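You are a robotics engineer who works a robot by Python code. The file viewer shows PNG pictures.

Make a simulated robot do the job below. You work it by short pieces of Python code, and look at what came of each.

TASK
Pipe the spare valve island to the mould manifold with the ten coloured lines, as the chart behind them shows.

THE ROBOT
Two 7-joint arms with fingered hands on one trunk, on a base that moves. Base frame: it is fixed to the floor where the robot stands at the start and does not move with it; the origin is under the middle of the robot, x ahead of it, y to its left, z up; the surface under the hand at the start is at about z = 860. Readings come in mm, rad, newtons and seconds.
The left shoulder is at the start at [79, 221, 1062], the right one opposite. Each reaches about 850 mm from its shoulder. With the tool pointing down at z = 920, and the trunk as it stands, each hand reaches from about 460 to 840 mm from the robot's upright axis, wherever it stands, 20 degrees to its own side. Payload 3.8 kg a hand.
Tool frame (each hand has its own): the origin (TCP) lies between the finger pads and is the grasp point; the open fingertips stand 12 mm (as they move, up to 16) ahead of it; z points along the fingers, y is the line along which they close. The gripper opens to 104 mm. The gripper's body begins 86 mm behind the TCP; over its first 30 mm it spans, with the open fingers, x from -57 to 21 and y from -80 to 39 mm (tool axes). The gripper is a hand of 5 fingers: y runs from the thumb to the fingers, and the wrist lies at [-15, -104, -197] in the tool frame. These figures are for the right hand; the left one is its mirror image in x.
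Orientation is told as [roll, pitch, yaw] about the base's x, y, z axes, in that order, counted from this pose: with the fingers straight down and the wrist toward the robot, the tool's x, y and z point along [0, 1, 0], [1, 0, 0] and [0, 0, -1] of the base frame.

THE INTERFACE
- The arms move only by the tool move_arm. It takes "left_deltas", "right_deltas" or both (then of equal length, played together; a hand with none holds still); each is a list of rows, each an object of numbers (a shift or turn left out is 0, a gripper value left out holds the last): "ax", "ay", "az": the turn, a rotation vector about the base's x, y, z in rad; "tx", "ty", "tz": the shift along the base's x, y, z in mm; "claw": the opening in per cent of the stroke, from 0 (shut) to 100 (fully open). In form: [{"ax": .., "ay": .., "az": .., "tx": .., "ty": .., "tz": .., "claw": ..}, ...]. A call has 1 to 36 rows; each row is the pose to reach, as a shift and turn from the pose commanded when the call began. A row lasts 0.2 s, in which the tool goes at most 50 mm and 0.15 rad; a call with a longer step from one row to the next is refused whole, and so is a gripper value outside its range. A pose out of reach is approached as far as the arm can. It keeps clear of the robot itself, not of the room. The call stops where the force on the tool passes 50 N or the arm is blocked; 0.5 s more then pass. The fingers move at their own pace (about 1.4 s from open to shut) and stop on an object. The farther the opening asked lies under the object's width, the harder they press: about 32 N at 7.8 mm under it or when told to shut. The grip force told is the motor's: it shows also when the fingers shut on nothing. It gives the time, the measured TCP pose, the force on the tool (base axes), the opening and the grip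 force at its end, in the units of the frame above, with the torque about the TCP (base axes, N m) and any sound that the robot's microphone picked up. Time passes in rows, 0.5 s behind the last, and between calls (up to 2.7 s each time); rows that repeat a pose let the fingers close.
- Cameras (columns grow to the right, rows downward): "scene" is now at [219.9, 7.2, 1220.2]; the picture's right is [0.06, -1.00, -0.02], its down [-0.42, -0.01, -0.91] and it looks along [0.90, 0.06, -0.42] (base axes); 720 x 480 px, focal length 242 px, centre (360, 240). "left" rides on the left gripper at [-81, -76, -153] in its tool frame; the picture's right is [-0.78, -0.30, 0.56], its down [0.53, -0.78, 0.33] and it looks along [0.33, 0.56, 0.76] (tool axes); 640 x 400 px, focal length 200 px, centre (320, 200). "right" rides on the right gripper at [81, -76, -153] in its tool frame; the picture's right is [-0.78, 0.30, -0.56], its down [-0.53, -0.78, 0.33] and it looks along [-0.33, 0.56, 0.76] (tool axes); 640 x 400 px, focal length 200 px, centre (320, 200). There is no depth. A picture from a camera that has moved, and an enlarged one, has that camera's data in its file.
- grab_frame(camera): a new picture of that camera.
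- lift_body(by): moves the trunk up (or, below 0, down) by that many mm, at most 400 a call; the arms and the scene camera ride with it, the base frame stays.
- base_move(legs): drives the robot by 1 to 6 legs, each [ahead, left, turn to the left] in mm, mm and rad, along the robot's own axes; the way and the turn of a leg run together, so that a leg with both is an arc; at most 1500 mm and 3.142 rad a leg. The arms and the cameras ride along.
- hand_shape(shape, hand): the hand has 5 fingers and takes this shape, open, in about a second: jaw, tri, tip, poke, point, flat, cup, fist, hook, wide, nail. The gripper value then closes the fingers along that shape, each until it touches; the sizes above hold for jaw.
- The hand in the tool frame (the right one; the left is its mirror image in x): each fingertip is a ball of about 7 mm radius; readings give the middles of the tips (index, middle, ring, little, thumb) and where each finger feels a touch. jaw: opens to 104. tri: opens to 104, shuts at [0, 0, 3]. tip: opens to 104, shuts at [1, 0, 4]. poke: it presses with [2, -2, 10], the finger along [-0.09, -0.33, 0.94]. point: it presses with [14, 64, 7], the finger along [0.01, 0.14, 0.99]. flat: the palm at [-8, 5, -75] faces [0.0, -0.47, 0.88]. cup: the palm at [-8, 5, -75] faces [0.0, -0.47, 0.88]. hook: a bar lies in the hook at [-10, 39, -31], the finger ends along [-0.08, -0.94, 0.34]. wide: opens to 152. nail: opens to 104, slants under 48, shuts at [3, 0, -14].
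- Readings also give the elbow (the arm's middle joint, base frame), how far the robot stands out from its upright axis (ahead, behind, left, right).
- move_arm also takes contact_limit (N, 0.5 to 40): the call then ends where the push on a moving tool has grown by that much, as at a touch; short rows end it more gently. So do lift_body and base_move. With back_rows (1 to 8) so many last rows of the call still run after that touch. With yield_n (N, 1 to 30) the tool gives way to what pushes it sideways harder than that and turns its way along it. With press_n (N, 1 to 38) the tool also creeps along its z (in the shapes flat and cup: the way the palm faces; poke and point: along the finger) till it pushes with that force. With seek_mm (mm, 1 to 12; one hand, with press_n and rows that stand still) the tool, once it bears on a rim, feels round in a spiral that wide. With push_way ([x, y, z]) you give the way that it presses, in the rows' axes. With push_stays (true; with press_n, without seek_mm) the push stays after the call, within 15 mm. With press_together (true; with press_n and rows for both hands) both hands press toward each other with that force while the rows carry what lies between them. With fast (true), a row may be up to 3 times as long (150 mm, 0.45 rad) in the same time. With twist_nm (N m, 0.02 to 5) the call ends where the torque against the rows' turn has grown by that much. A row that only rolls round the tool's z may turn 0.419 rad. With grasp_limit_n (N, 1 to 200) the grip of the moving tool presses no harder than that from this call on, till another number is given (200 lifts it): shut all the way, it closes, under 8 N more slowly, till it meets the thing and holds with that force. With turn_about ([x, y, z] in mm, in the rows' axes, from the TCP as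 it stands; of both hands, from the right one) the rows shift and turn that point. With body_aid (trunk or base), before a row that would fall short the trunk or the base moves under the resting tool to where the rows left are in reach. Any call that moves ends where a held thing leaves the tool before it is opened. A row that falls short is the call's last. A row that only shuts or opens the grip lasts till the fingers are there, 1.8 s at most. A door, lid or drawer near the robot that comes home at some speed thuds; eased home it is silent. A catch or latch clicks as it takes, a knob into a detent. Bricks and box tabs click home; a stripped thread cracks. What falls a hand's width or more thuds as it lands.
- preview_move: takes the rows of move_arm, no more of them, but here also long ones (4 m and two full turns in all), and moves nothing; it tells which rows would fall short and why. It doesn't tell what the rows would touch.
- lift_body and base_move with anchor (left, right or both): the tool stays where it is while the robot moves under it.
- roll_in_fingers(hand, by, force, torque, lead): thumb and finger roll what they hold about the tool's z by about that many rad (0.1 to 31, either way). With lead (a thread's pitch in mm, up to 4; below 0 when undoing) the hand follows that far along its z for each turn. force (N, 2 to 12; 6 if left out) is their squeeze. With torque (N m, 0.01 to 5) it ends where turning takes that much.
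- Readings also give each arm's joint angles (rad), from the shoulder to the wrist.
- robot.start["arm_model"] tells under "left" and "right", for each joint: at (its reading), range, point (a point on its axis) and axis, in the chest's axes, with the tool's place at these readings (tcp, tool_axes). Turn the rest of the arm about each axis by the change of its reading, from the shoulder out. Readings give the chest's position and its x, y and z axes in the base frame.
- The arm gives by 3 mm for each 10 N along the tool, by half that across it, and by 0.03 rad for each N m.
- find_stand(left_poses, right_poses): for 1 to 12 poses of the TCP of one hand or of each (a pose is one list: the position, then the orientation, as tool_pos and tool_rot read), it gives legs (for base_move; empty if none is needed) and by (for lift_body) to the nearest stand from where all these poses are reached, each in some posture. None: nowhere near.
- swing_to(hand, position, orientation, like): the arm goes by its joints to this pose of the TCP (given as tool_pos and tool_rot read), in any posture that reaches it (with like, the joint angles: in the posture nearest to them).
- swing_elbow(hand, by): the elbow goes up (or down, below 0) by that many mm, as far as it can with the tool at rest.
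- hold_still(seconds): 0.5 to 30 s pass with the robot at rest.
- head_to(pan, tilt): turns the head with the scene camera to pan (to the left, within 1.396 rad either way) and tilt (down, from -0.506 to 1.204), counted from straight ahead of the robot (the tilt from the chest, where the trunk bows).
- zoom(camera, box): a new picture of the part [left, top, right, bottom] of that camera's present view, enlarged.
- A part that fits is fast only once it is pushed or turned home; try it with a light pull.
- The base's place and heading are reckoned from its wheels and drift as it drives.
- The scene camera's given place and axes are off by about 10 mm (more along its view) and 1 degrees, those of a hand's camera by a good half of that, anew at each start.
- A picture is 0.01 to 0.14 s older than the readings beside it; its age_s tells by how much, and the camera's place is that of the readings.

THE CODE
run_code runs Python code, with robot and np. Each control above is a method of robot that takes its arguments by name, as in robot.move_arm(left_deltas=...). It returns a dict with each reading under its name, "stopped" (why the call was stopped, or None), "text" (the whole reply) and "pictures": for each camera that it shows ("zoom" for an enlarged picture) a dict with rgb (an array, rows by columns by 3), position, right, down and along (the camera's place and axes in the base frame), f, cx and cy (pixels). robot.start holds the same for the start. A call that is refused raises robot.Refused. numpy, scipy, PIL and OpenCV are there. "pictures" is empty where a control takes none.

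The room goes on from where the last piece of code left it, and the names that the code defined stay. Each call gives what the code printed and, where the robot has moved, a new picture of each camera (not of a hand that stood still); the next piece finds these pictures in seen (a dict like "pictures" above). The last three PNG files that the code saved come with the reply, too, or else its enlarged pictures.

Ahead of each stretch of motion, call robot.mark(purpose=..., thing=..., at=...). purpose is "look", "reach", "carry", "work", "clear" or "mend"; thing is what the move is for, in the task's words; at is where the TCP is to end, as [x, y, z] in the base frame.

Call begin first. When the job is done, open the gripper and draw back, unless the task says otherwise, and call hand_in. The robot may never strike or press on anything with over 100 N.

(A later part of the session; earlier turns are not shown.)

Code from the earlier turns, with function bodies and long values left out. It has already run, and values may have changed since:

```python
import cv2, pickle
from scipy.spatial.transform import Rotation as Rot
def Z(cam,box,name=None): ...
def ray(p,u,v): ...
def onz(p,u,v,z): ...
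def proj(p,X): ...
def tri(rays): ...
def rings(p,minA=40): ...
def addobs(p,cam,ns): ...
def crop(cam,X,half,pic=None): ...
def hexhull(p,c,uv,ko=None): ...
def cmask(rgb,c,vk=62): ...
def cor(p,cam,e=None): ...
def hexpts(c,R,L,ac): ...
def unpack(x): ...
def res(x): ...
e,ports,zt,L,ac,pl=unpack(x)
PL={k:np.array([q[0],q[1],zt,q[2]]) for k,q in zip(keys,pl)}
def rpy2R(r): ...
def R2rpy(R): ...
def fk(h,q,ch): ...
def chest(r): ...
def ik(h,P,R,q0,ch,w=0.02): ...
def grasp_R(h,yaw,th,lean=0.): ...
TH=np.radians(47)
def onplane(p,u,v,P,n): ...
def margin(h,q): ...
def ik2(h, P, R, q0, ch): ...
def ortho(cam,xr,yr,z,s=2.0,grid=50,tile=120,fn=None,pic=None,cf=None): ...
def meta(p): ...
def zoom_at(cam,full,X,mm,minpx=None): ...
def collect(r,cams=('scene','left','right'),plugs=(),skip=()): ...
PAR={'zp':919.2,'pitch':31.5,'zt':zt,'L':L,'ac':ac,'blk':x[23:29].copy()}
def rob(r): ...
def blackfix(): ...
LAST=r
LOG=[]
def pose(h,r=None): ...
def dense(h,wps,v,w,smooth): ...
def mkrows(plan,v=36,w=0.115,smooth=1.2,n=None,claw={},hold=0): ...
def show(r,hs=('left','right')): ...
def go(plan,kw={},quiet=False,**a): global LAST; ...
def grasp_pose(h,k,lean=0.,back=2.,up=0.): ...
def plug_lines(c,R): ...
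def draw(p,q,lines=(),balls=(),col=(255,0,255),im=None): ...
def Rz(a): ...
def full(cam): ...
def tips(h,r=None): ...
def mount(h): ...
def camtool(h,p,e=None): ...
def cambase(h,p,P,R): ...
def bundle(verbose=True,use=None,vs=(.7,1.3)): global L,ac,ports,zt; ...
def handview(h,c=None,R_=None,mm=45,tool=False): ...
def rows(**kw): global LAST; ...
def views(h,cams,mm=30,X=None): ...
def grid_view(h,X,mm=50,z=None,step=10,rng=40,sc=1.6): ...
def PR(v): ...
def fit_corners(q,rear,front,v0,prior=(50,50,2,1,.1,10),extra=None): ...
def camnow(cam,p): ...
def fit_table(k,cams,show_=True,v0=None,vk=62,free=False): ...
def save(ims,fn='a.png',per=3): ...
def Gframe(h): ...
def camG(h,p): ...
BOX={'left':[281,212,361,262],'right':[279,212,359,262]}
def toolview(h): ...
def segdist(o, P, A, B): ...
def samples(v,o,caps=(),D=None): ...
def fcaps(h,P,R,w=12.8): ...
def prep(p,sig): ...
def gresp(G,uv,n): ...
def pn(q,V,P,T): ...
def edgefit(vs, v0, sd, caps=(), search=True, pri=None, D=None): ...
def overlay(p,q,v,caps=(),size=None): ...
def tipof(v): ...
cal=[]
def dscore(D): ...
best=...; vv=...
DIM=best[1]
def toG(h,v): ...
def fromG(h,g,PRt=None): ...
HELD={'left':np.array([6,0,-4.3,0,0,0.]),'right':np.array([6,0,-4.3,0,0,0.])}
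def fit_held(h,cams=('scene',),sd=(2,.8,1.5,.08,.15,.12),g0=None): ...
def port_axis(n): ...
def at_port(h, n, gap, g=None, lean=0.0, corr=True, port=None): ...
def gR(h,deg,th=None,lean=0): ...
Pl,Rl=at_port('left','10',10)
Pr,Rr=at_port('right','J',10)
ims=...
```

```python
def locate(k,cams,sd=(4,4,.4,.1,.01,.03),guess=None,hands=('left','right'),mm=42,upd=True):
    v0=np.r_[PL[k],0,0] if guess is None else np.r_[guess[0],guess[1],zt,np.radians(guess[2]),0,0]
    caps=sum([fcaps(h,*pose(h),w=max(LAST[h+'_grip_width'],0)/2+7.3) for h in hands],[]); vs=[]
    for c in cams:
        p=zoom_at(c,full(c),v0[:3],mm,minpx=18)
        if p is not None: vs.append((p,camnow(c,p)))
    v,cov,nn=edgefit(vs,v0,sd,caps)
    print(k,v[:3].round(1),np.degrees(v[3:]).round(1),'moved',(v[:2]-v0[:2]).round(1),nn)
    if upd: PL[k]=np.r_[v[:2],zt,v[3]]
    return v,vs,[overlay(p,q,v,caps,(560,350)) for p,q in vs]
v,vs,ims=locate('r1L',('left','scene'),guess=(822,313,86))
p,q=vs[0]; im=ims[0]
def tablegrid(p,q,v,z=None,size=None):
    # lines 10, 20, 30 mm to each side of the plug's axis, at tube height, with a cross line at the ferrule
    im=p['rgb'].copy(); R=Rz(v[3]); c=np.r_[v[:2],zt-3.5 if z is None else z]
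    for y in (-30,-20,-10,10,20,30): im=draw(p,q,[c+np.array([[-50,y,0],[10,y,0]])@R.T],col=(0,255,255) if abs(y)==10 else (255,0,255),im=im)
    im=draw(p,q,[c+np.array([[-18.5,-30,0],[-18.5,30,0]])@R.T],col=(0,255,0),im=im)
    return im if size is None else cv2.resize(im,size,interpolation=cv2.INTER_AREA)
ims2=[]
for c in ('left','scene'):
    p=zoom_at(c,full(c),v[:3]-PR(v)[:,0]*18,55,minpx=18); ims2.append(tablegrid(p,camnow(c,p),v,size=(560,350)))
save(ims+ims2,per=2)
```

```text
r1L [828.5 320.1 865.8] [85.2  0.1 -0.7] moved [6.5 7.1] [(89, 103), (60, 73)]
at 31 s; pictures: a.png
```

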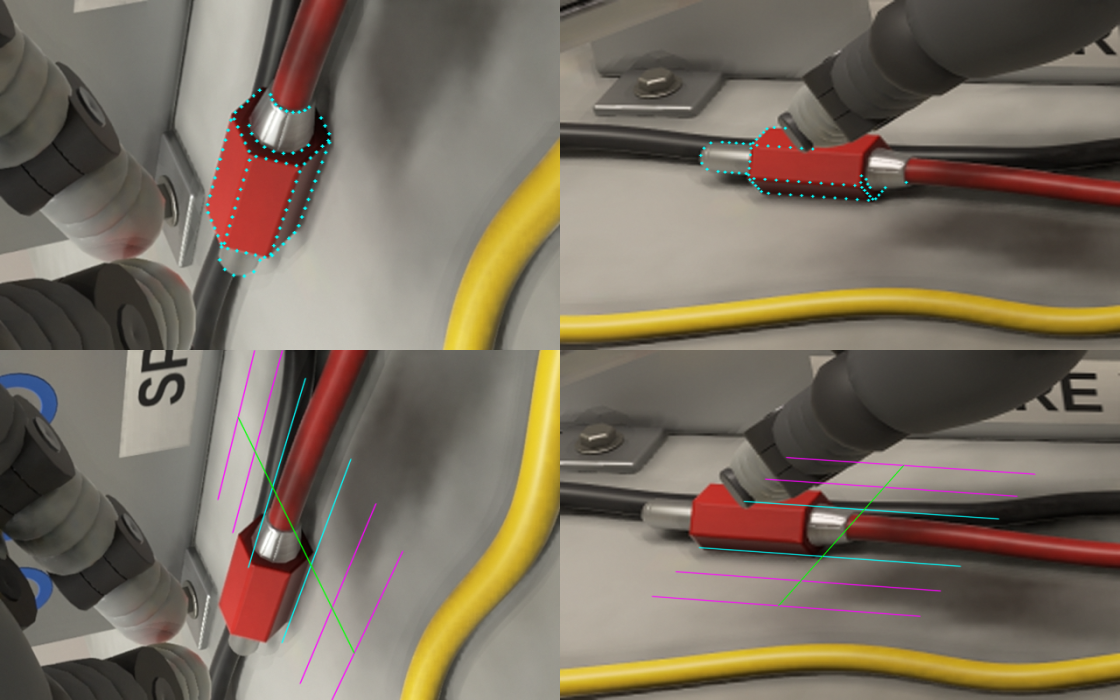

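```python
PL['r1L'][0]-=0.7
Pl,Rl=grasp_pose('left','r1L',5,back=4,up=6.3)
pr0,Rr0=pose('right'); sdir=np.array([np.cos(np.radians(-76)),np.sin(np.radians(-76)),0])
Pr=np.array([pr0[0]-2,pr0[1]-3,872.0])
robot.mark(purpose='mend',thing='both plugs of the far red line',at=(Pl+[-21,0,0]).tolist())
r=go({'left':[(Pl+[-1,0,16],Rl),(Pl+[-1,0,0],Rl)],'right':[(Pr,None)]},v=10,smooth=.6,claw={'left':19})
if max(abs(np.r_[r['left_wrist_force'],r['right_wrist_force']]))<5:
    r=go({'left':[(Pl+[-21,0,0],Rl)],'right':[(Pr+[0,0,.5],None)]},v=7,claw={'right':18})
v,vs,i1=locate('r1L',('left','scene'),guess=(809,319,92))
v,vs,i2=locate('r1R',('right','scene'),guess=(*(Pr+6.5*sdir)[:2],-77))
save(i1+i2,per=2)
```

```text
t 33.1 stopped None
  left [824.3, 313.0, 877.8] [0.823, -0.09, -0.084] F [-0.9, 0.4, -0.1] M [-0.01, -0.02, 0.01] w 20.3 gf 0.1 q [1.639, 0.508, -1.421, 1.164, 0.354, -1.33, 0.45] el [416.1, 359.9, 1021.2]
  right [806.2, -345.8, 874.9] [-0.82, 0.001, 0.268] F [0.8, -0.7, 2.2] M [0.0, -0.02, 0.01] w 9.3 gf 3.1 q [1.649, 0.801, -1.436, 1.337, 0.527, -1.117, 0.208] el [370.5, -384.7, 1028.6]
  > right_touch: [[2.7, 6.6, 4.8], -, -, -, [1.0, -5.2, 4.9]]
  > left joints allow a turn about the tool's z of: [1.047, -1.047]
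  > right joints allow a turn about the tool's z of: [1.745, -1.222]
t 34.7 stopped None
  left [806.2, 314.9, 876.7] [0.818, -0.088, -0.082] F [0.4, -0.1, 0.1] M [0.01, 0.01, 0.0] w 20.6 gf 0.1 q [1.623, 0.569, -1.412, 1.283, 0.354, -1.381, 0.469] el [410.7, 380.4, 1017.4]
  right [809.3, -345.2, 870.7] [-0.817, 0.002, 0.269] F [-0.3, 0.5, -0.7] M [0.02, 0.01, -0.02] w 19.0 gf 0.0 q [1.646, 0.791, -1.436, 1.321, 0.525, -1.11, 0.208] el [373.1, -382.2, 1023.9]
  > left joints allow a turn about the tool's z of: [1.222, -1.222]
  > right joints allow a turn about the tool's z of: [1.745, -1.047]
r1L [811.5 320.6 867.8] [91.8 -0.3  1.5] moved [2.5 1.6] [(87, 95), (8, 23)]
r1R [ 809.6 -351.1  866.6] [-84.9   0.2  -0.7] moved [-0.6  0.5] [(70, 78)]
at 35 s; pictures: scene, right, left, a.png
```

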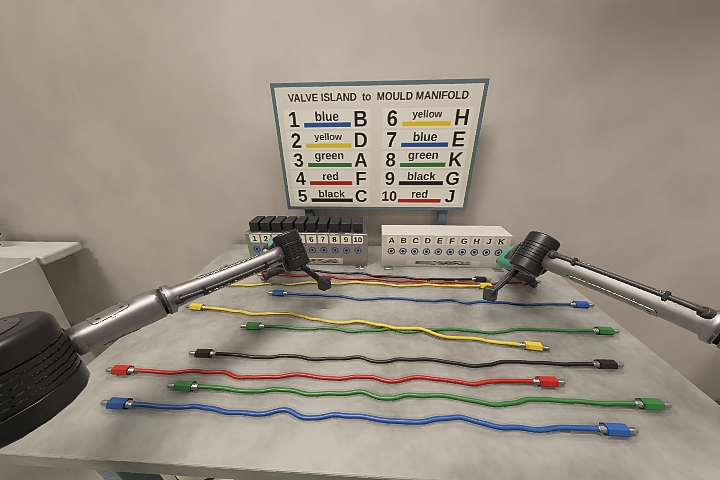

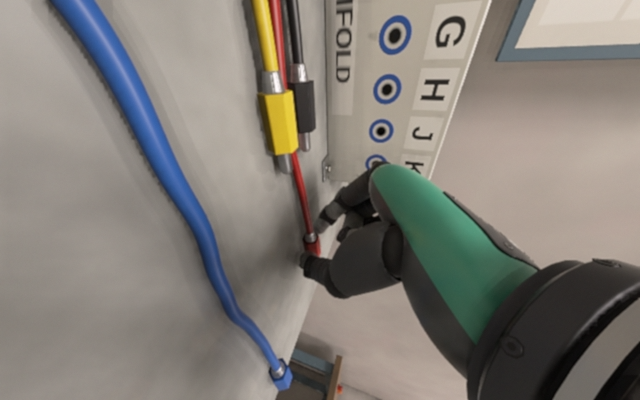

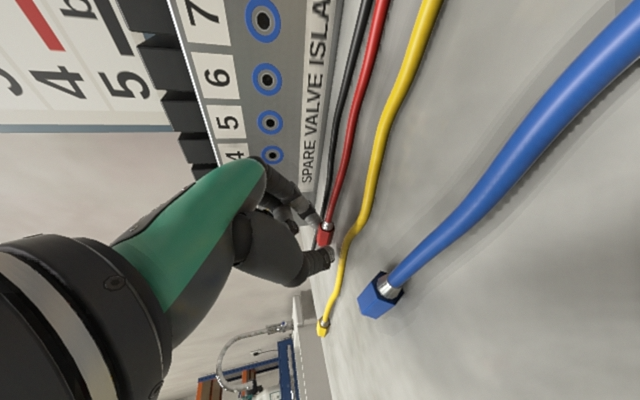

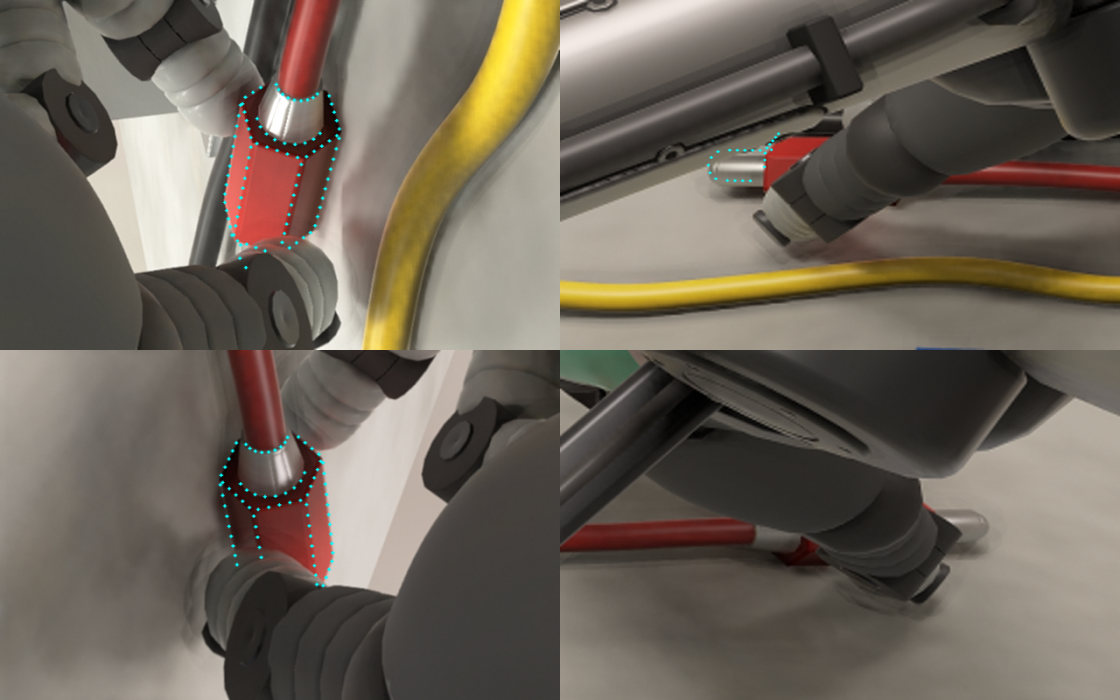

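```python
Pl,Rl=grasp_pose('left','r1L',0,back=18.7,up=1.2); Pr,Rr=grasp_pose('right','r1R',0,back=18.7,up=1.2)
robot.mark(purpose='mend',thing='ferrules of the far red line',at=Pl.tolist())
r=go({'left':[(Pl+[-1,0,6],Rl),(Pl,Rl)],'right':[(Pr+[0,0,2],Rr),(Pr,Rr)]},v=7,smooth=.6,n=6,claw={'left':{3:12},'right':{3:12}})
if max(abs(np.r_[r['left_wrist_force'],r['right_wrist_force']]))<6:
    r=rows(right_deltas=[{},{},dict(claw=0),{}],left_deltas=[{},{},dict(claw=0),{}],press_n=3,push_way=[0,0,-1],grasp_limit_n=5); show(r)
print(r['left_fingertips'],r['right_fingertips'])
BOX={'left':[276,215,356,265],'right':[284,215,364,265]}
ims=[]
for h in ('left','right'):
    v,g,vs,caps=fit_held(h,g0=[21,0,-4,0,0,0]); HELD[h]=g; ims+=[overlay(p,q,v,caps,(640,400)) for p,q in vs]
save(ims,per=2)
```

```text
t 37.2 stopped None
  left [811.8, 297.3, 870.2] [0.818, -0.006, 0.032] F [0.2, 1.1, 3.3] M [-0.01, -0.06, 0.0] w 13.0 gf 3.9 q [1.658, 0.391, -1.429, 1.028, 0.414, -1.447, 0.443] el [431.9, 331.5, 1022.4]
  right [808.0, -330.0, 873.2] [-0.822, 0.001, 0.082] F [0.3, 0.4, -0.1] M [0.02, -0.01, 0.0] w 12.0 gf 0.1 q [1.653, 0.654, -1.435, 1.208, 0.468, -1.285, 0.328] el [395.6, -349.3, 1030.0]
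  > left_touch: [[-3.6, 8.9, 8.5], -, -, -, [0.2, -3.3, 2.9]]
  > left joints allow a turn about the tool's z of: [0.873, -0.873]
  > right joints allow a turn about the tool's z of: [1.222, -1.047]
t 38.7 stopped None
  left [812.5, 298.5, 871.0] [0.817, -0.005, 0.03] F [0.4, -0.6, 2.5] M [0.0, -0.03, 0.0] w 7.9 gf 4.9 q [1.658, 0.389, -1.429, 1.03, 0.414, -1.447, 0.443] el [431.9, 331.5, 1022.4]
  right [807.8, -330.5, 871.5] [-0.825, -0.004, 0.086] F [0.7, 0.3, 3.8] M [-0.03, -0.08, 0.01] w 0.0 gf 4.8 q [1.648, 0.658, -1.435, 1.213, 0.459, -1.279, 0.337] el [396.3, -351.0, 1026.0]
  > left_mean force: [0.47, -0.31, 3.14]
  > left_touch: [[-1.3, 8.0, 8.2], -, -, -, [-1.1, -3.6, 4.3]]
  > right_mean force: [0.61, 0.24, 1.91]
  > right_touch: [[1.4, 5.9, 8.6], -, -, -, [0.5, -4.1, 4.6]]
  > left joints allow a turn about the tool's z of: [0.873, -0.873]
  > right joints allow a turn about the tool's z of: [1.222, -1.047]
[[-0.7, 9.6, 4.5], [9.4, -3.2, -56.1], [24.7, -4.4, -63.4], [36.5, -5.8, -68.5], [0.1, -9.5, 1.8]] [[1.0, 7.8, 4.7], [-9.0, -4.4, -50.8], [-24.8, -7.1, -59.2], [-36.5, -7.9, -64.9], [0.2, -10.3, 2.9]]
left own cam: G [21.  -0.3 -3. ] [ 3.1 -0.8  1.4] [(16, 46)] tip [809.9 347.  868.2] axis [94.8 -0.6]
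right own cam: G [22.5 -0.5 -4.1] [-1.7 -2.   2.9] [(13, 38)] tip [ 810.8 -380.5  868.6] axis [-86.7  -2.3]
at 39 s; pictures: scene, right, left, a.png
```

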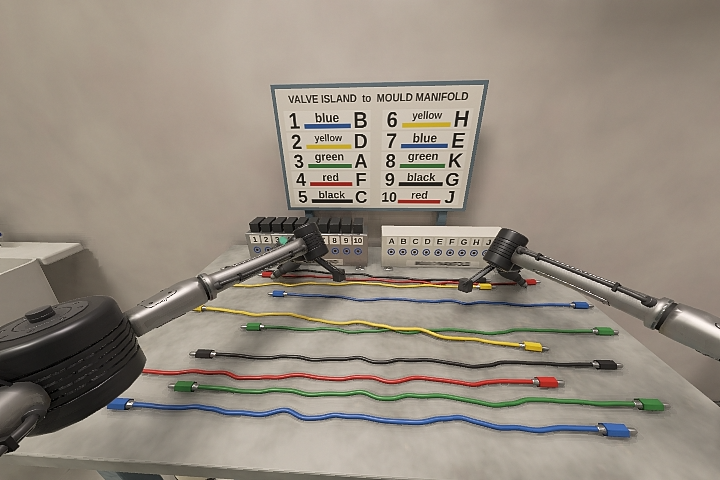

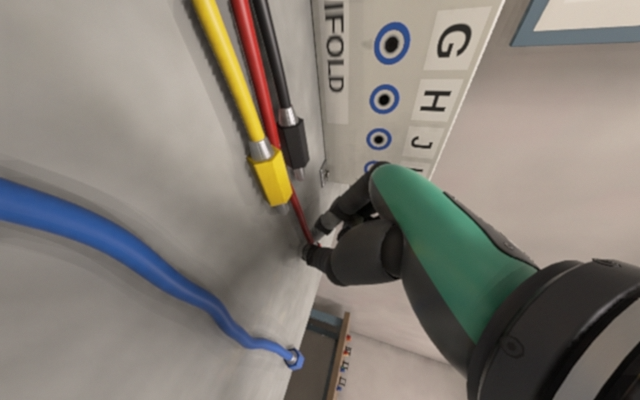

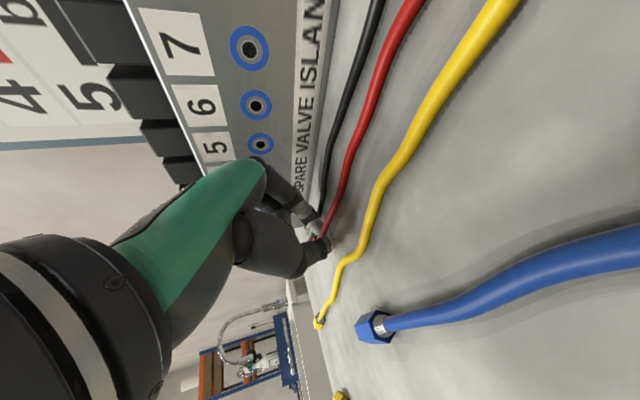

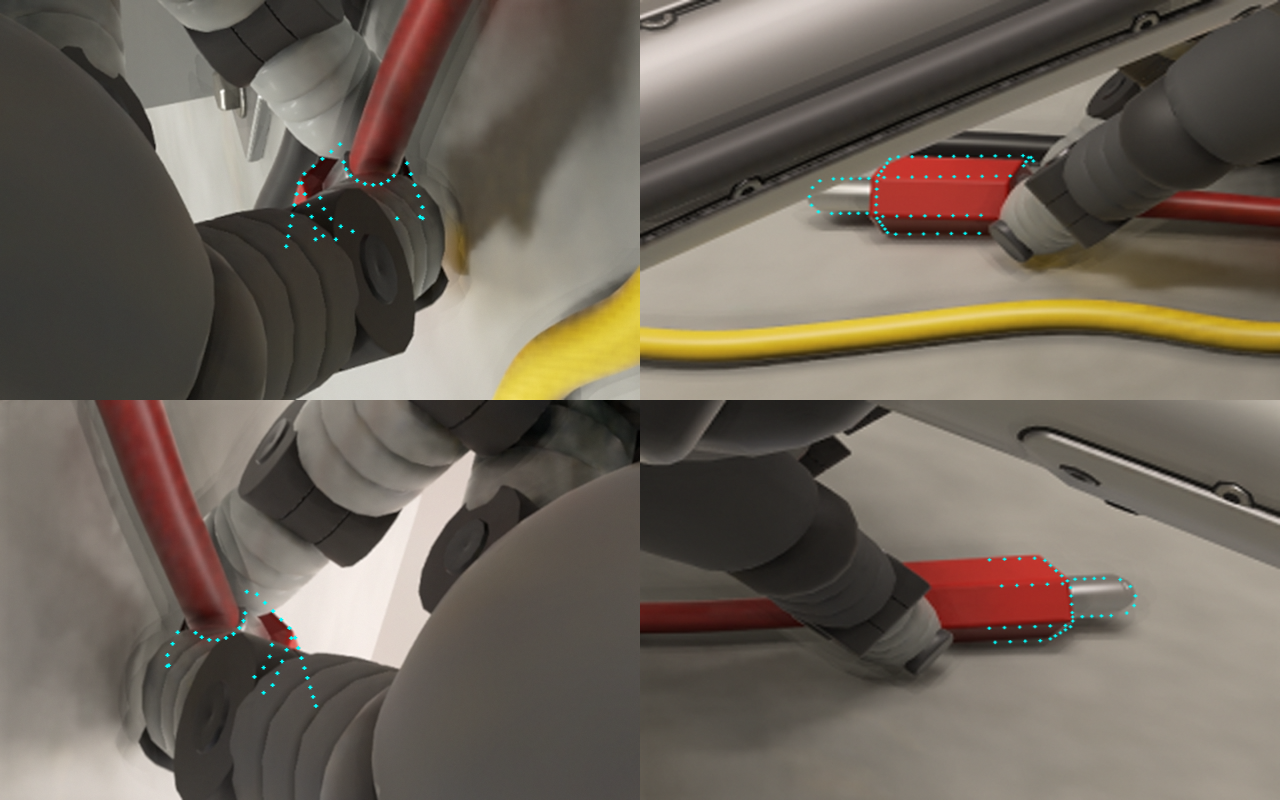

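```python
pl0,_=pose('left'); pr0,_=pose('right')
robot.mark(purpose='carry',thing='far red line',at=(pr0+[0,0,25]).tolist())
r=go({'right':[(pr0+[-2,3,27],None)],'left':[(pl0+[-2,-3,27],None)]},v=8)
print(r['left_fingertips'],r['right_fingertips'])
def fit_held(h,cams=('scene',),sd=(2,.8,1.2,.1,.2,.3),g0=None,own=False,occ=True,size=(560,350)):
    P,R=pose(h); g0=HELD[h] if g0 is None else np.array(g0,float); v0=fromG(h,g0); G=R@Gframe(h); vs=[]
    for c in cams:
        p=zoom_at(c,full(c),v0[:3],36,minpx=16)
        if p is not None: vs.append((p,camnow(c,p)))
    p=Z(h,BOX[h]); ow=(p,cambase(h,p,P,R))
    caps=fcaps(h,P,R,w=9.8); sd=np.array(sd); arm=18.7; f0=v0[:3]-PR(v0)[:,0]*arm
    def pri(V):
        Rs=Rot.from_euler('ZYX',V[:,3:6]).as_matrix(); return np.hstack([(V[:,:3]-arm*Rs[:,:,0]-f0)@G,V[:,3:]-v0[3:]])/sd
    v,cov,nn=edgefit(vs+([ow] if own else []),v0,[2,2,2.5,*sd[3:]],caps,pri=pri)
    g=toG(h,v); J=np.array([(tipof(v+np.eye(6)[i]*1e-3)-tipof(v))/1e-3 for i in range(6)]).T
    print(h,'G ferrule',(g[:3]-arm*PR(g)[:,0]).round(1),np.degrees(g[3:]).round(1),nn,'tip',tipof(v).round(1),'+-',np.sqrt(np.diag(J@cov@J.T)).round(1),'axis',np.degrees(v[3:5]).round(1))
    return v,g,[overlay(p,q,v,caps,size) for p,q in vs+[ow]]
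ims=[]
for h in ('left','right'):
    v,g,im=fit_held(h,g0=[21,0,-4,0,0,0]); HELD[h]=g; ims+=im
save(ims,per=2)
```

```text
t 40.2 stopped None
  right [804.8, -326.6, 896.4] [-0.821, 0.0, 0.085] F [0.6, 0.1, -0.5] M [0.0, -0.02, 0.01] w 0.0 gf 2.8 q [1.681, 0.661, -1.41, 1.234, 0.482, -1.323, 0.298] el [398.2, -352.9, 1035.4]
  left [810.9, 296.2, 896.0] [0.816, -0.001, 0.03] F [0.1, 0.3, -0.3] M [0.0, 0.0, 0.02] w 7.8 gf 3.1 q [1.691, 0.396, -1.405, 1.051, 0.428, -1.485, 0.408] el [429.4, 332.0, 1033.3]
  > left_touch: [[-0.8, 3.9, 5.1], -, -, -, [-1.2, -3.2, 3.8]]
  > right_touch: [[2.2, 3.4, 6.3], -, -, -, [0.4, -4.0, 6.4]]
  > left joints allow a turn about the tool's z of: [0.873, -0.873]
  > right joints allow a turn about the tool's z of: [1.396, -1.047]
[[-0.7, 9.6, 4.5], [9.5, -1.9, -54.0], [25.5, -6.1, -62.4], [36.6, -7.0, -67.4], [0.1, -9.5, 1.8]] [[1.9, 8.1, 4.6], [-9.3, -3.0, -53.5], [-24.9, -6.2, -61.8], [-37.2, -7.1, -66.4], [0.8, -10.4, 4.7]]
left G ferrule [ 3.6  0.2 -4.1] [-0.9 -3.2  2. ] [(62, 68)] tip [809.9 346.  894.3] +- [0.9 0.4 0.6] axis [90.8 -3. ]
right G ferrule [ 4.1 -0.5 -5.1] [ 0.6 -2.6 -2.8] [(43, 48)] tip [ 809.1 -376.7  893.4] +- [0.9 0.6 0.6] axis [-84.5  -2.6]
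at 40 s; pictures: scene, right, left, a.png
```

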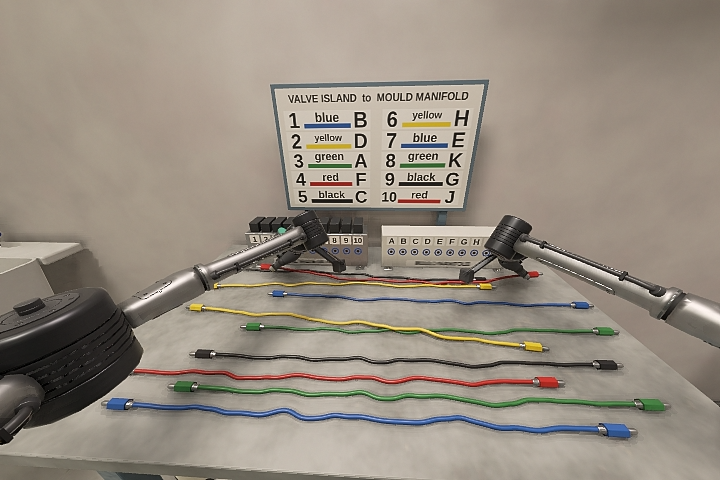

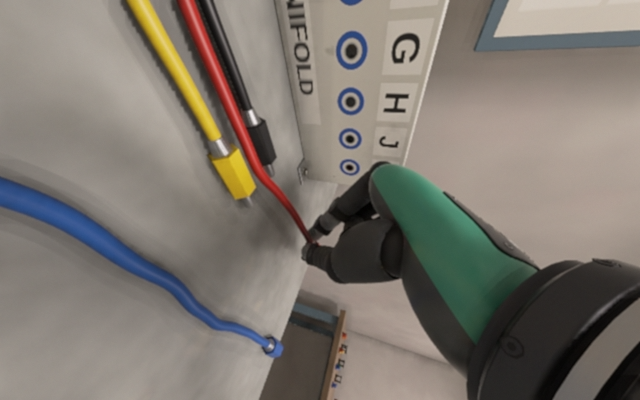

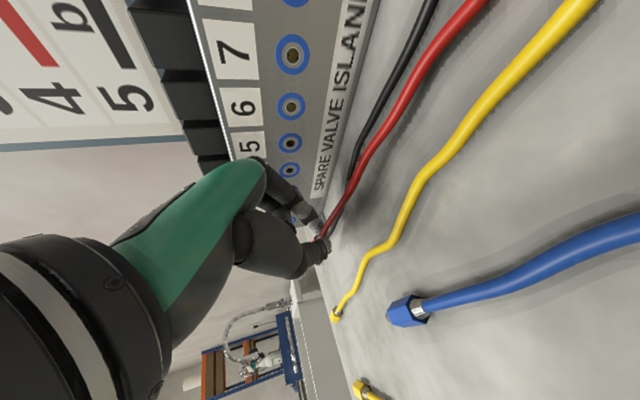

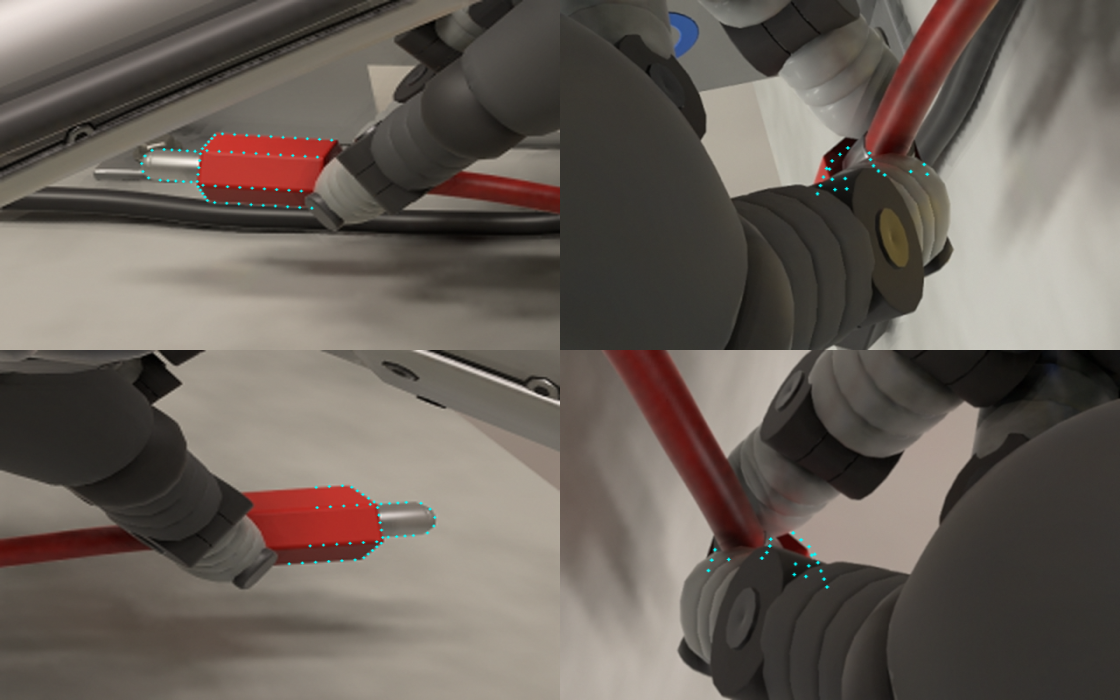

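```python
Pl,Rl=at_port('left','10',12); Pr,Rr=at_port('right','J',12); print(Pl,Pr)
robot.mark(purpose='carry',thing='far red line to ports 10 and J',at=Pr.tolist())
r=go({'left':[([788,258,925],gR('left',68)),([748,155,940],gR('left',24)),([778,88,932],gR('left',2)),(Pl,Rl)],
      'right':[([792,-318,925],gR('right',-64)),([752,-288,940],gR('right',-22)),([782,-270,932],gR('right',-2)),(Pr,Rr)]},v=26,w=0.10,smooth=2)
ims=[]
for h,o in (('left','right'),('right','left')):
    try: v,g,im=fit_held(h,cams=('scene',o)); HELD[h]=g; ims+=im
    except Exception as ex: print(h,ex)
save(ims,per=3)
```

```text
[814.91  79.62 914.63] [ 817.76 -267.52  915.64]
t 42.1 stopped stopped in row 8 (left hand): the held thing left the tool; the commanded pose is now the measured one
  left [785.5, 250.1, 926.0] [0.828, 0.001, -0.432] F [-0.2, 0.6, -1.8] M [0.02, 0.0, -0.02] w 0.0 gf 0.8 q [1.696, 0.651, -1.379, 1.532, 0.525, -1.333, 0.204] el [401.4, 401.5, 1037.3]
  right [790.4, -315.5, 926.3] [-0.825, 0.0, 0.514] F [0.7, 0.4, 0.0] M [-0.04, 0.0, 0.03] w 0.0 gf 3.0 q [1.669, 0.93, -1.342, 1.555, 0.658, -1.068, -0.016] el [347.1, -412.0, 1038.5]
  > right_touch: [[1.9, 3.0, 5.5], -, -, -, [1.0, -4.2, 5.9]]
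  > left joints allow a turn about the tool's z of: [1.396, -2.094]
  > right joints allow a turn about the tool's z of: [2.443, -1.571]
  > stopped in row 8 (left hand): the held thing left the tool; the commanded pose is now the measured one
left G ferrule [ 2.8  0.1 -4.2] [-6.5  5.4  1.9] [(3, 5)] tip [810.5 292.1 917.9] +- [2.  0.9 1.2] axis [58.8  4.9]
right need at least one array to concatenate
at 42 s; pictures: scene, right, left, a.png
```

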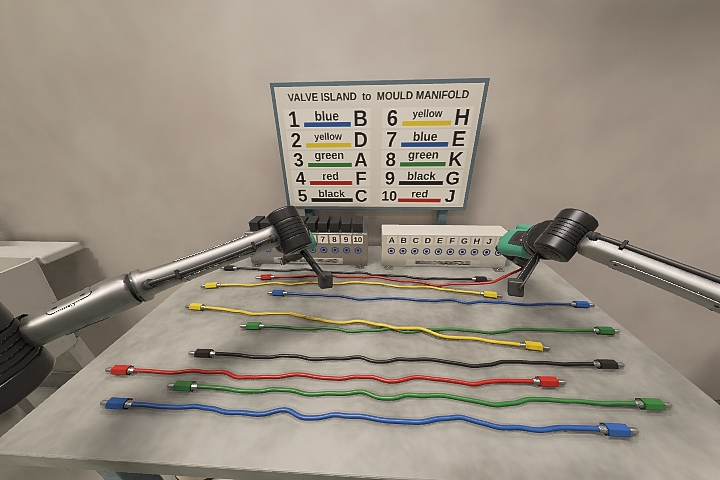

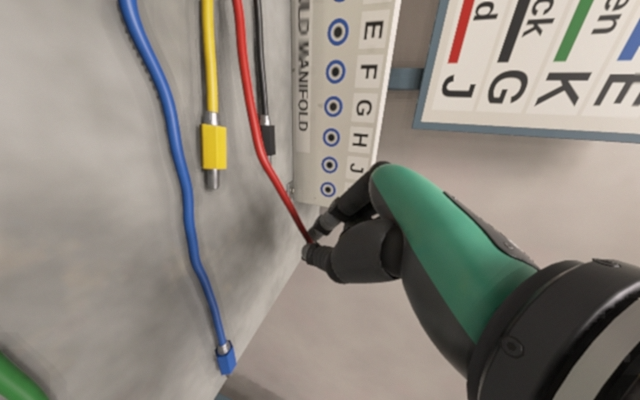

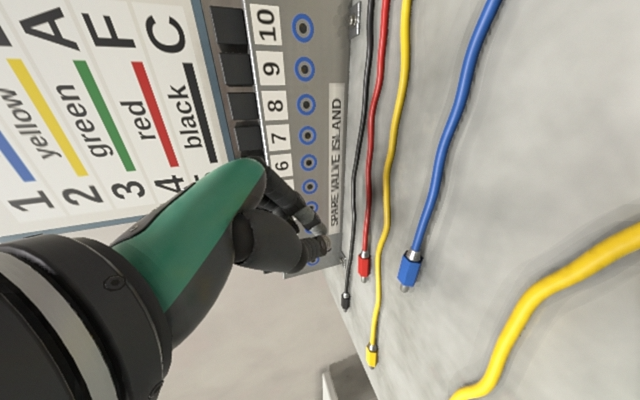

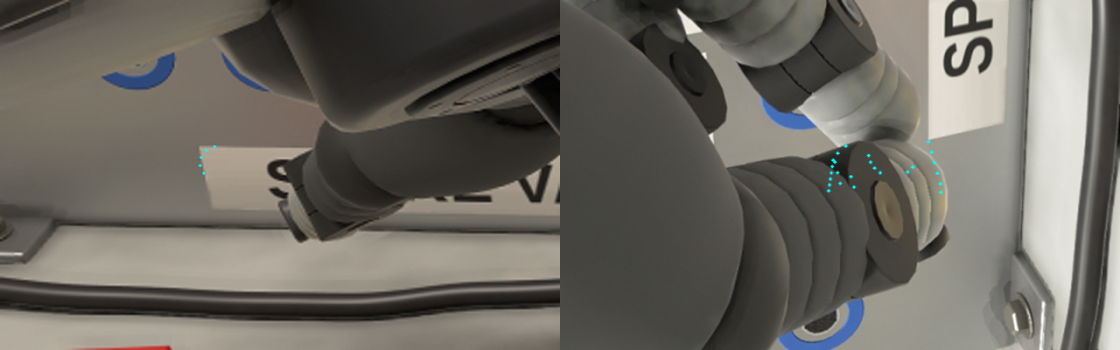

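```python
o=ortho('scene',(660,900),(-440,500),zt-3,s=1.6,fn='a.png')
ims=[Z('right',[180,60,380,260])['rgb'],Z('left',[280,170,440,370])['rgb'],cv2.resize(Z('scene',[450,230,570,310])['rgb'],(600,400))]
save(ims,'b.png',per=3)
for e in LOG[-12:]: print(e['time'],e['left_grip_width'],e['left_gripper_force'],e['left_wrist_force'],e['right_grip_width'],e['right_gripper_force'],e['right_wrist_force'])
```

```text
23.2 11.2 6.1 [0.6, 0.2, 3.8] 6.6 5.6 [0.2, -0.2, 4.1]
24.8 11.7 2.7 [0.0, 0.5, 0.7] 0.1 3.4 [1.1, 0.7, 0.2]
26.7 11.7 3.2 [0.4, -1.0, 0.3] 18.9 0.0 [-0.5, -0.8, -0.5]
28.3 11.4 3.3 [0.1, -0.6, 0.2] 10.6 2.8 [1.8, 0.5, 4.1]
30.0 11.4 2.9 [-0.1, 0.3, 0.3] 10.7 3.3 [-0.1, 0.7, -0.8]
31.2 0.0 3.1 [0.6, -0.1, -0.3] 10.7 3.5 [-0.2, 0.6, 0.2]
33.1 20.3 0.1 [-0.9, 0.4, -0.1] 9.3 3.1 [0.8, -0.7, 2.2]
34.7 20.6 0.1 [0.4, -0.1, 0.1] 19.0 0.0 [-0.3, 0.5, -0.7]
37.2 13.0 3.9 [0.2, 1.1, 3.3] 12.0 0.1 [0.3, 0.4, -0.1]
38.7 7.9 4.9 [0.4, -0.6, 2.5] 0.0 4.8 [0.7, 0.3, 3.8]
40.2 7.8 3.1 [0.1, 0.3, -0.3] 0.0 2.8 [0.6, 0.1, -0.5]
42.1 0.0 0.8 [-0.2, 0.6, -1.8] 0.0 3.0 [0.7, 0.4, 0.0]
at 42 s; pictures: a.png, b.png
```

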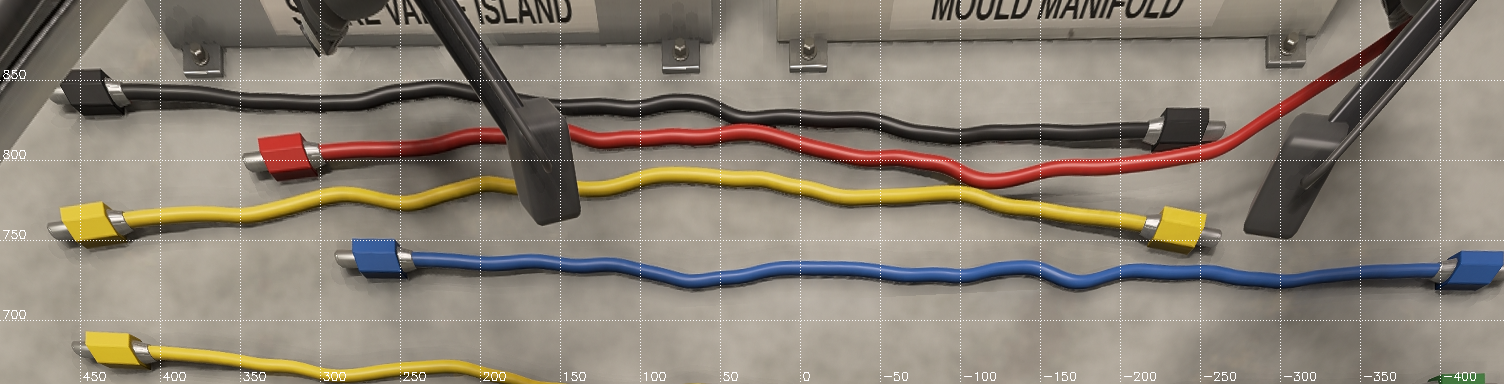

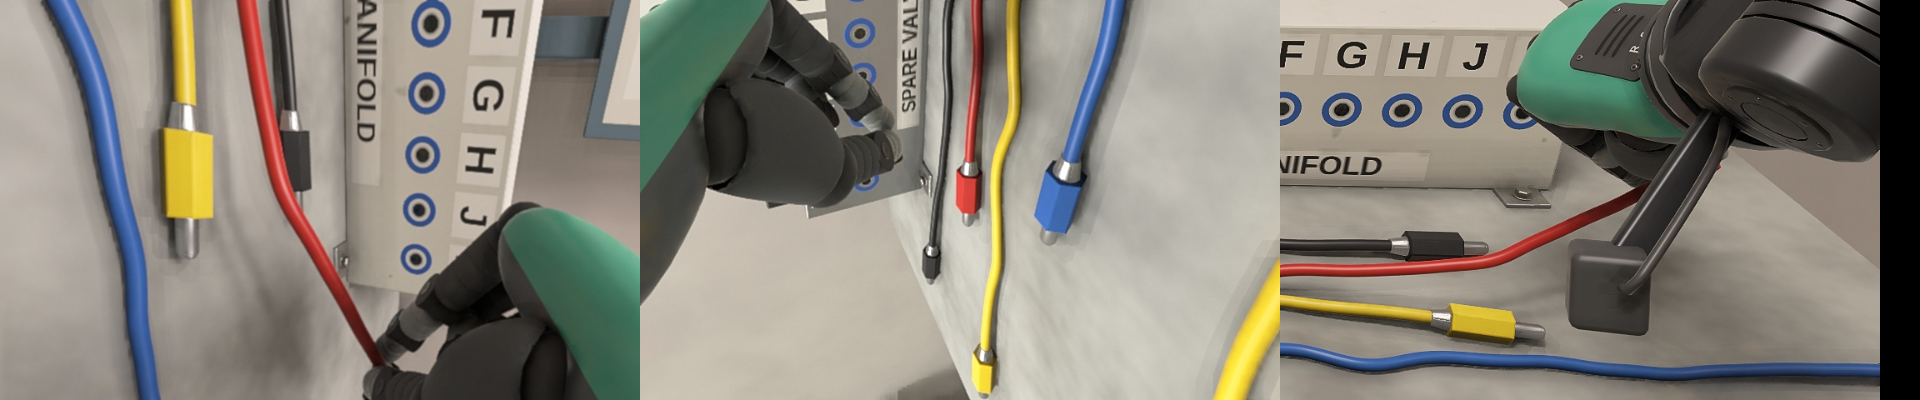

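```python
robot.mark(purpose='mend',thing='right plug of the far red line',at=list(LAST['right_tool_pos']))
im0=Z('right',BOX['right'])['rgb']
r=rows(right_deltas=[dict(claw=0),{},{}],grasp_limit_n=7); show(r,('right',)); print(r['right_fingertips'])
save([im0,Z('right',BOX['right'])['rgb']],per=2)
```

```text
t 43.3 stopped None
  right [789.5, -315.4, 926.9] [-0.825, -0.001, 0.514] F [-0.8, -0.1, -0.2] M [0.0, 0.01, -0.04] w 0.0 gf 2.3 q [1.67, 0.93, -1.342, 1.555, 0.658, -1.066, -0.017] el [347.1, -412.0, 1038.5]
  > left_mean force: [-0.45, -0.01, -0.05]
  > right_mean force: [0.17, -0.08, -0.23]
  > right_touch: [[1.8, 3.1, 6.6], -, -, -, [0.9, -4.8, 5.8]]
  > right joints allow a turn about the tool's z of: [2.443, -1.571]
[[1.9, 8.1, 4.6], [-9.3, -3.0, -53.5], [-24.9, -6.2, -61.8], [-37.2, -7.1, -66.4], [0.8, -10.4, 4.7]]
at 43 s; pictures: scene, a.png
```

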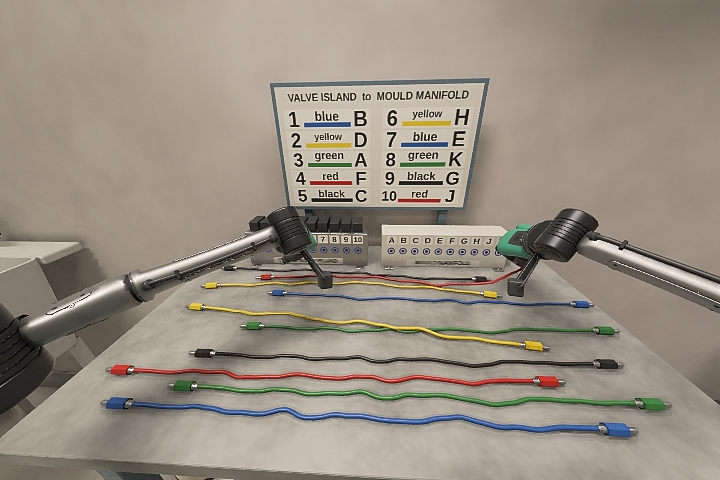

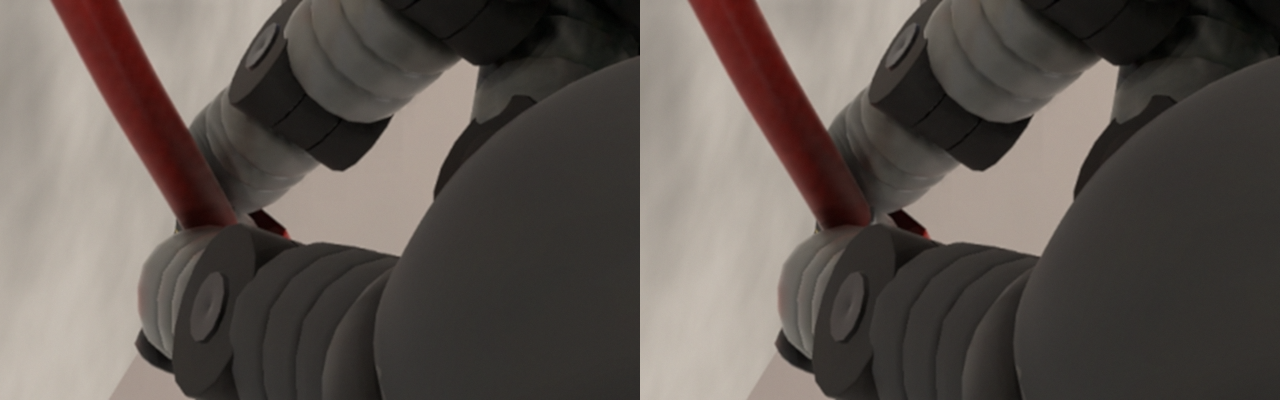

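```python
v,vs,i1=locate('r1L',('left','scene'),guess=(798,320,93))
robot.mark(purpose='mend',thing='left plug of the far red line',at=[float(v[0]),float(v[1])-15,900.])
LAST=r=robot.hand_shape(shape='nail',hand='left'); print(r['left_fingertips'],r['left_grip_width'])
Pl,Rl=grasp_pose('left','r1L',0,back=4,up=32)
r=go({'left':[(Pl+[0,-10,14],Rl),(Pl,Rl)]},v=20,claw={'left':19},kw=dict(grasp_limit_n=8)); print(r['left_fingertips'])
save([Z('left',[256,180,384,300])['rgb'],views('left',('scene',),55)]+i1,per=2)
```

```text
r1L [799.3 318.2 865.6] [98.  -0.3 -0.4] moved [ 1.3 -1.8] [(94, 109), (104, 114)]
[[0.1, 54.1, 4.3], [7.5, -3.3, -46.8], [24.9, -7.9, -57.6], [35.6, -8.0, -63.5], [-0.9, -57.4, 2.0]] 95.2
t 46.4 stopped None
  left [801.2, 312.1, 900.8] [0.821, 0.001, 0.135] F [0.3, 0.3, -0.1] M [-0.03, 0.0, -0.02] w 20.9 gf 0.1 q [1.695, 0.384, -1.379, 1.014, 0.405, -1.564, 0.431] el [432.5, 328.0, 1032.9]
  > right_touch: [[1.9, 3.5, 6.3], -, -, -, [0.8, -4.1, 5.5]]
  > left joints allow a turn about the tool's z of: [0.873, -0.873]
[[-2.8, 15.6, -13.9], [8.9, -3.6, -48.1], [25.0, -6.3, -56.6], [35.9, -8.7, -62.2], [-1.5, -18.8, -15.1]]
at 46 s; pictures: scene, left, a.png
```

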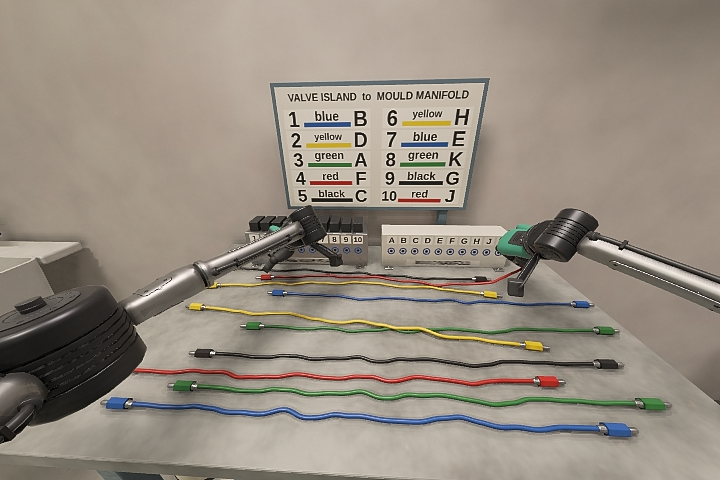

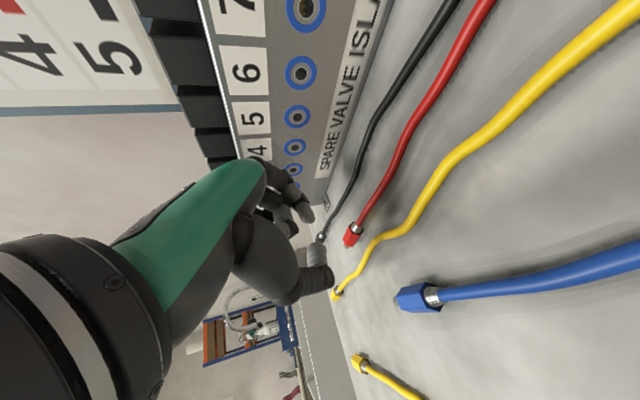

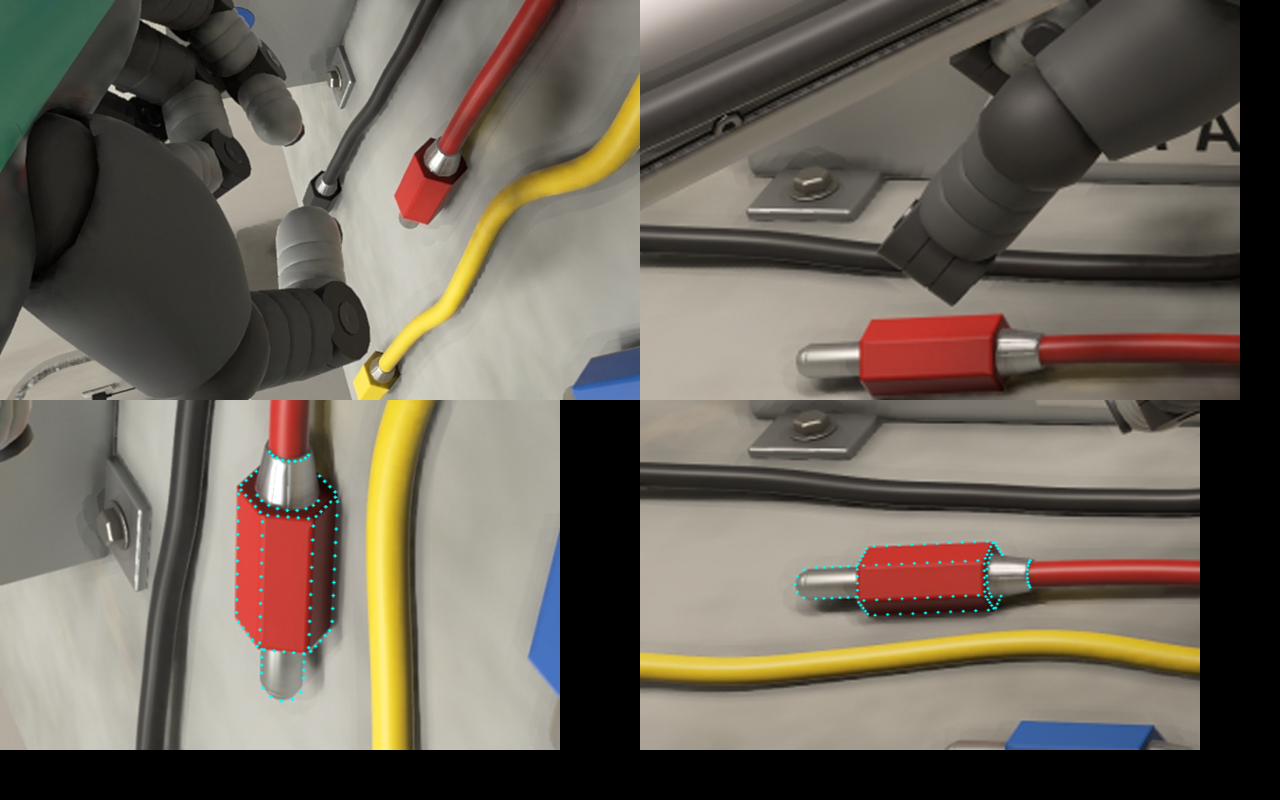

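```python
LAST=r=robot.hand_shape(shape='tip',hand='left')
Pl,Rl=grasp_pose('left','r1L',0,back=18.7,up=1.8)
robot.mark(purpose='mend',thing='left plug of the far red line',at=Pl.tolist())
r=go({'left':[(Pl+[0,-2,24],Rl),(Pl,Rl)]},v=5,smooth=.6,claw={'left':14},kw=dict(grasp_limit_n=10)); print(r['left_fingertips'])
v,vs,i1=locate('r1L',('left','scene'),sd=(2,2,.7,.05,.01,.03),hands=('left',))
print(toG('left',v))
save(i1,per=2)
```

```text
t 49.8 stopped None
  left [802.7, 297.6, 870.9] [0.82, 0.002, 0.145] F [0.1, -0.5, 0.1] M [-0.04, 0.01, -0.01] w 14.7 gf 0.1 q [1.649, 0.332, -1.388, 0.96, 0.375, -1.543, 0.476] el [433.8, 312.0, 1018.7]
  > right_touch: [[2.4, 2.9, 5.9], -, -, -, [0.6, -3.7, 5.5]]
  > left joints allow a turn about the tool's z of: [0.873, -0.698]
[[-1.1, 14.2, 2.5], [9.4, -3.4, -46.8], [24.9, -7.6, -54.3], [35.9, -7.8, -61.6], [0.0, -15.2, 4.5]]
r1L [798.2 317.7 866.6] [97.8  0.1 -0.7] moved [-1.1 -0.5] [(34, 41), (59, 76)]
[20.58  1.56 -4.29 -0.01  0.   -0.01]
at 50 s; pictures: scene, left, a.png
```

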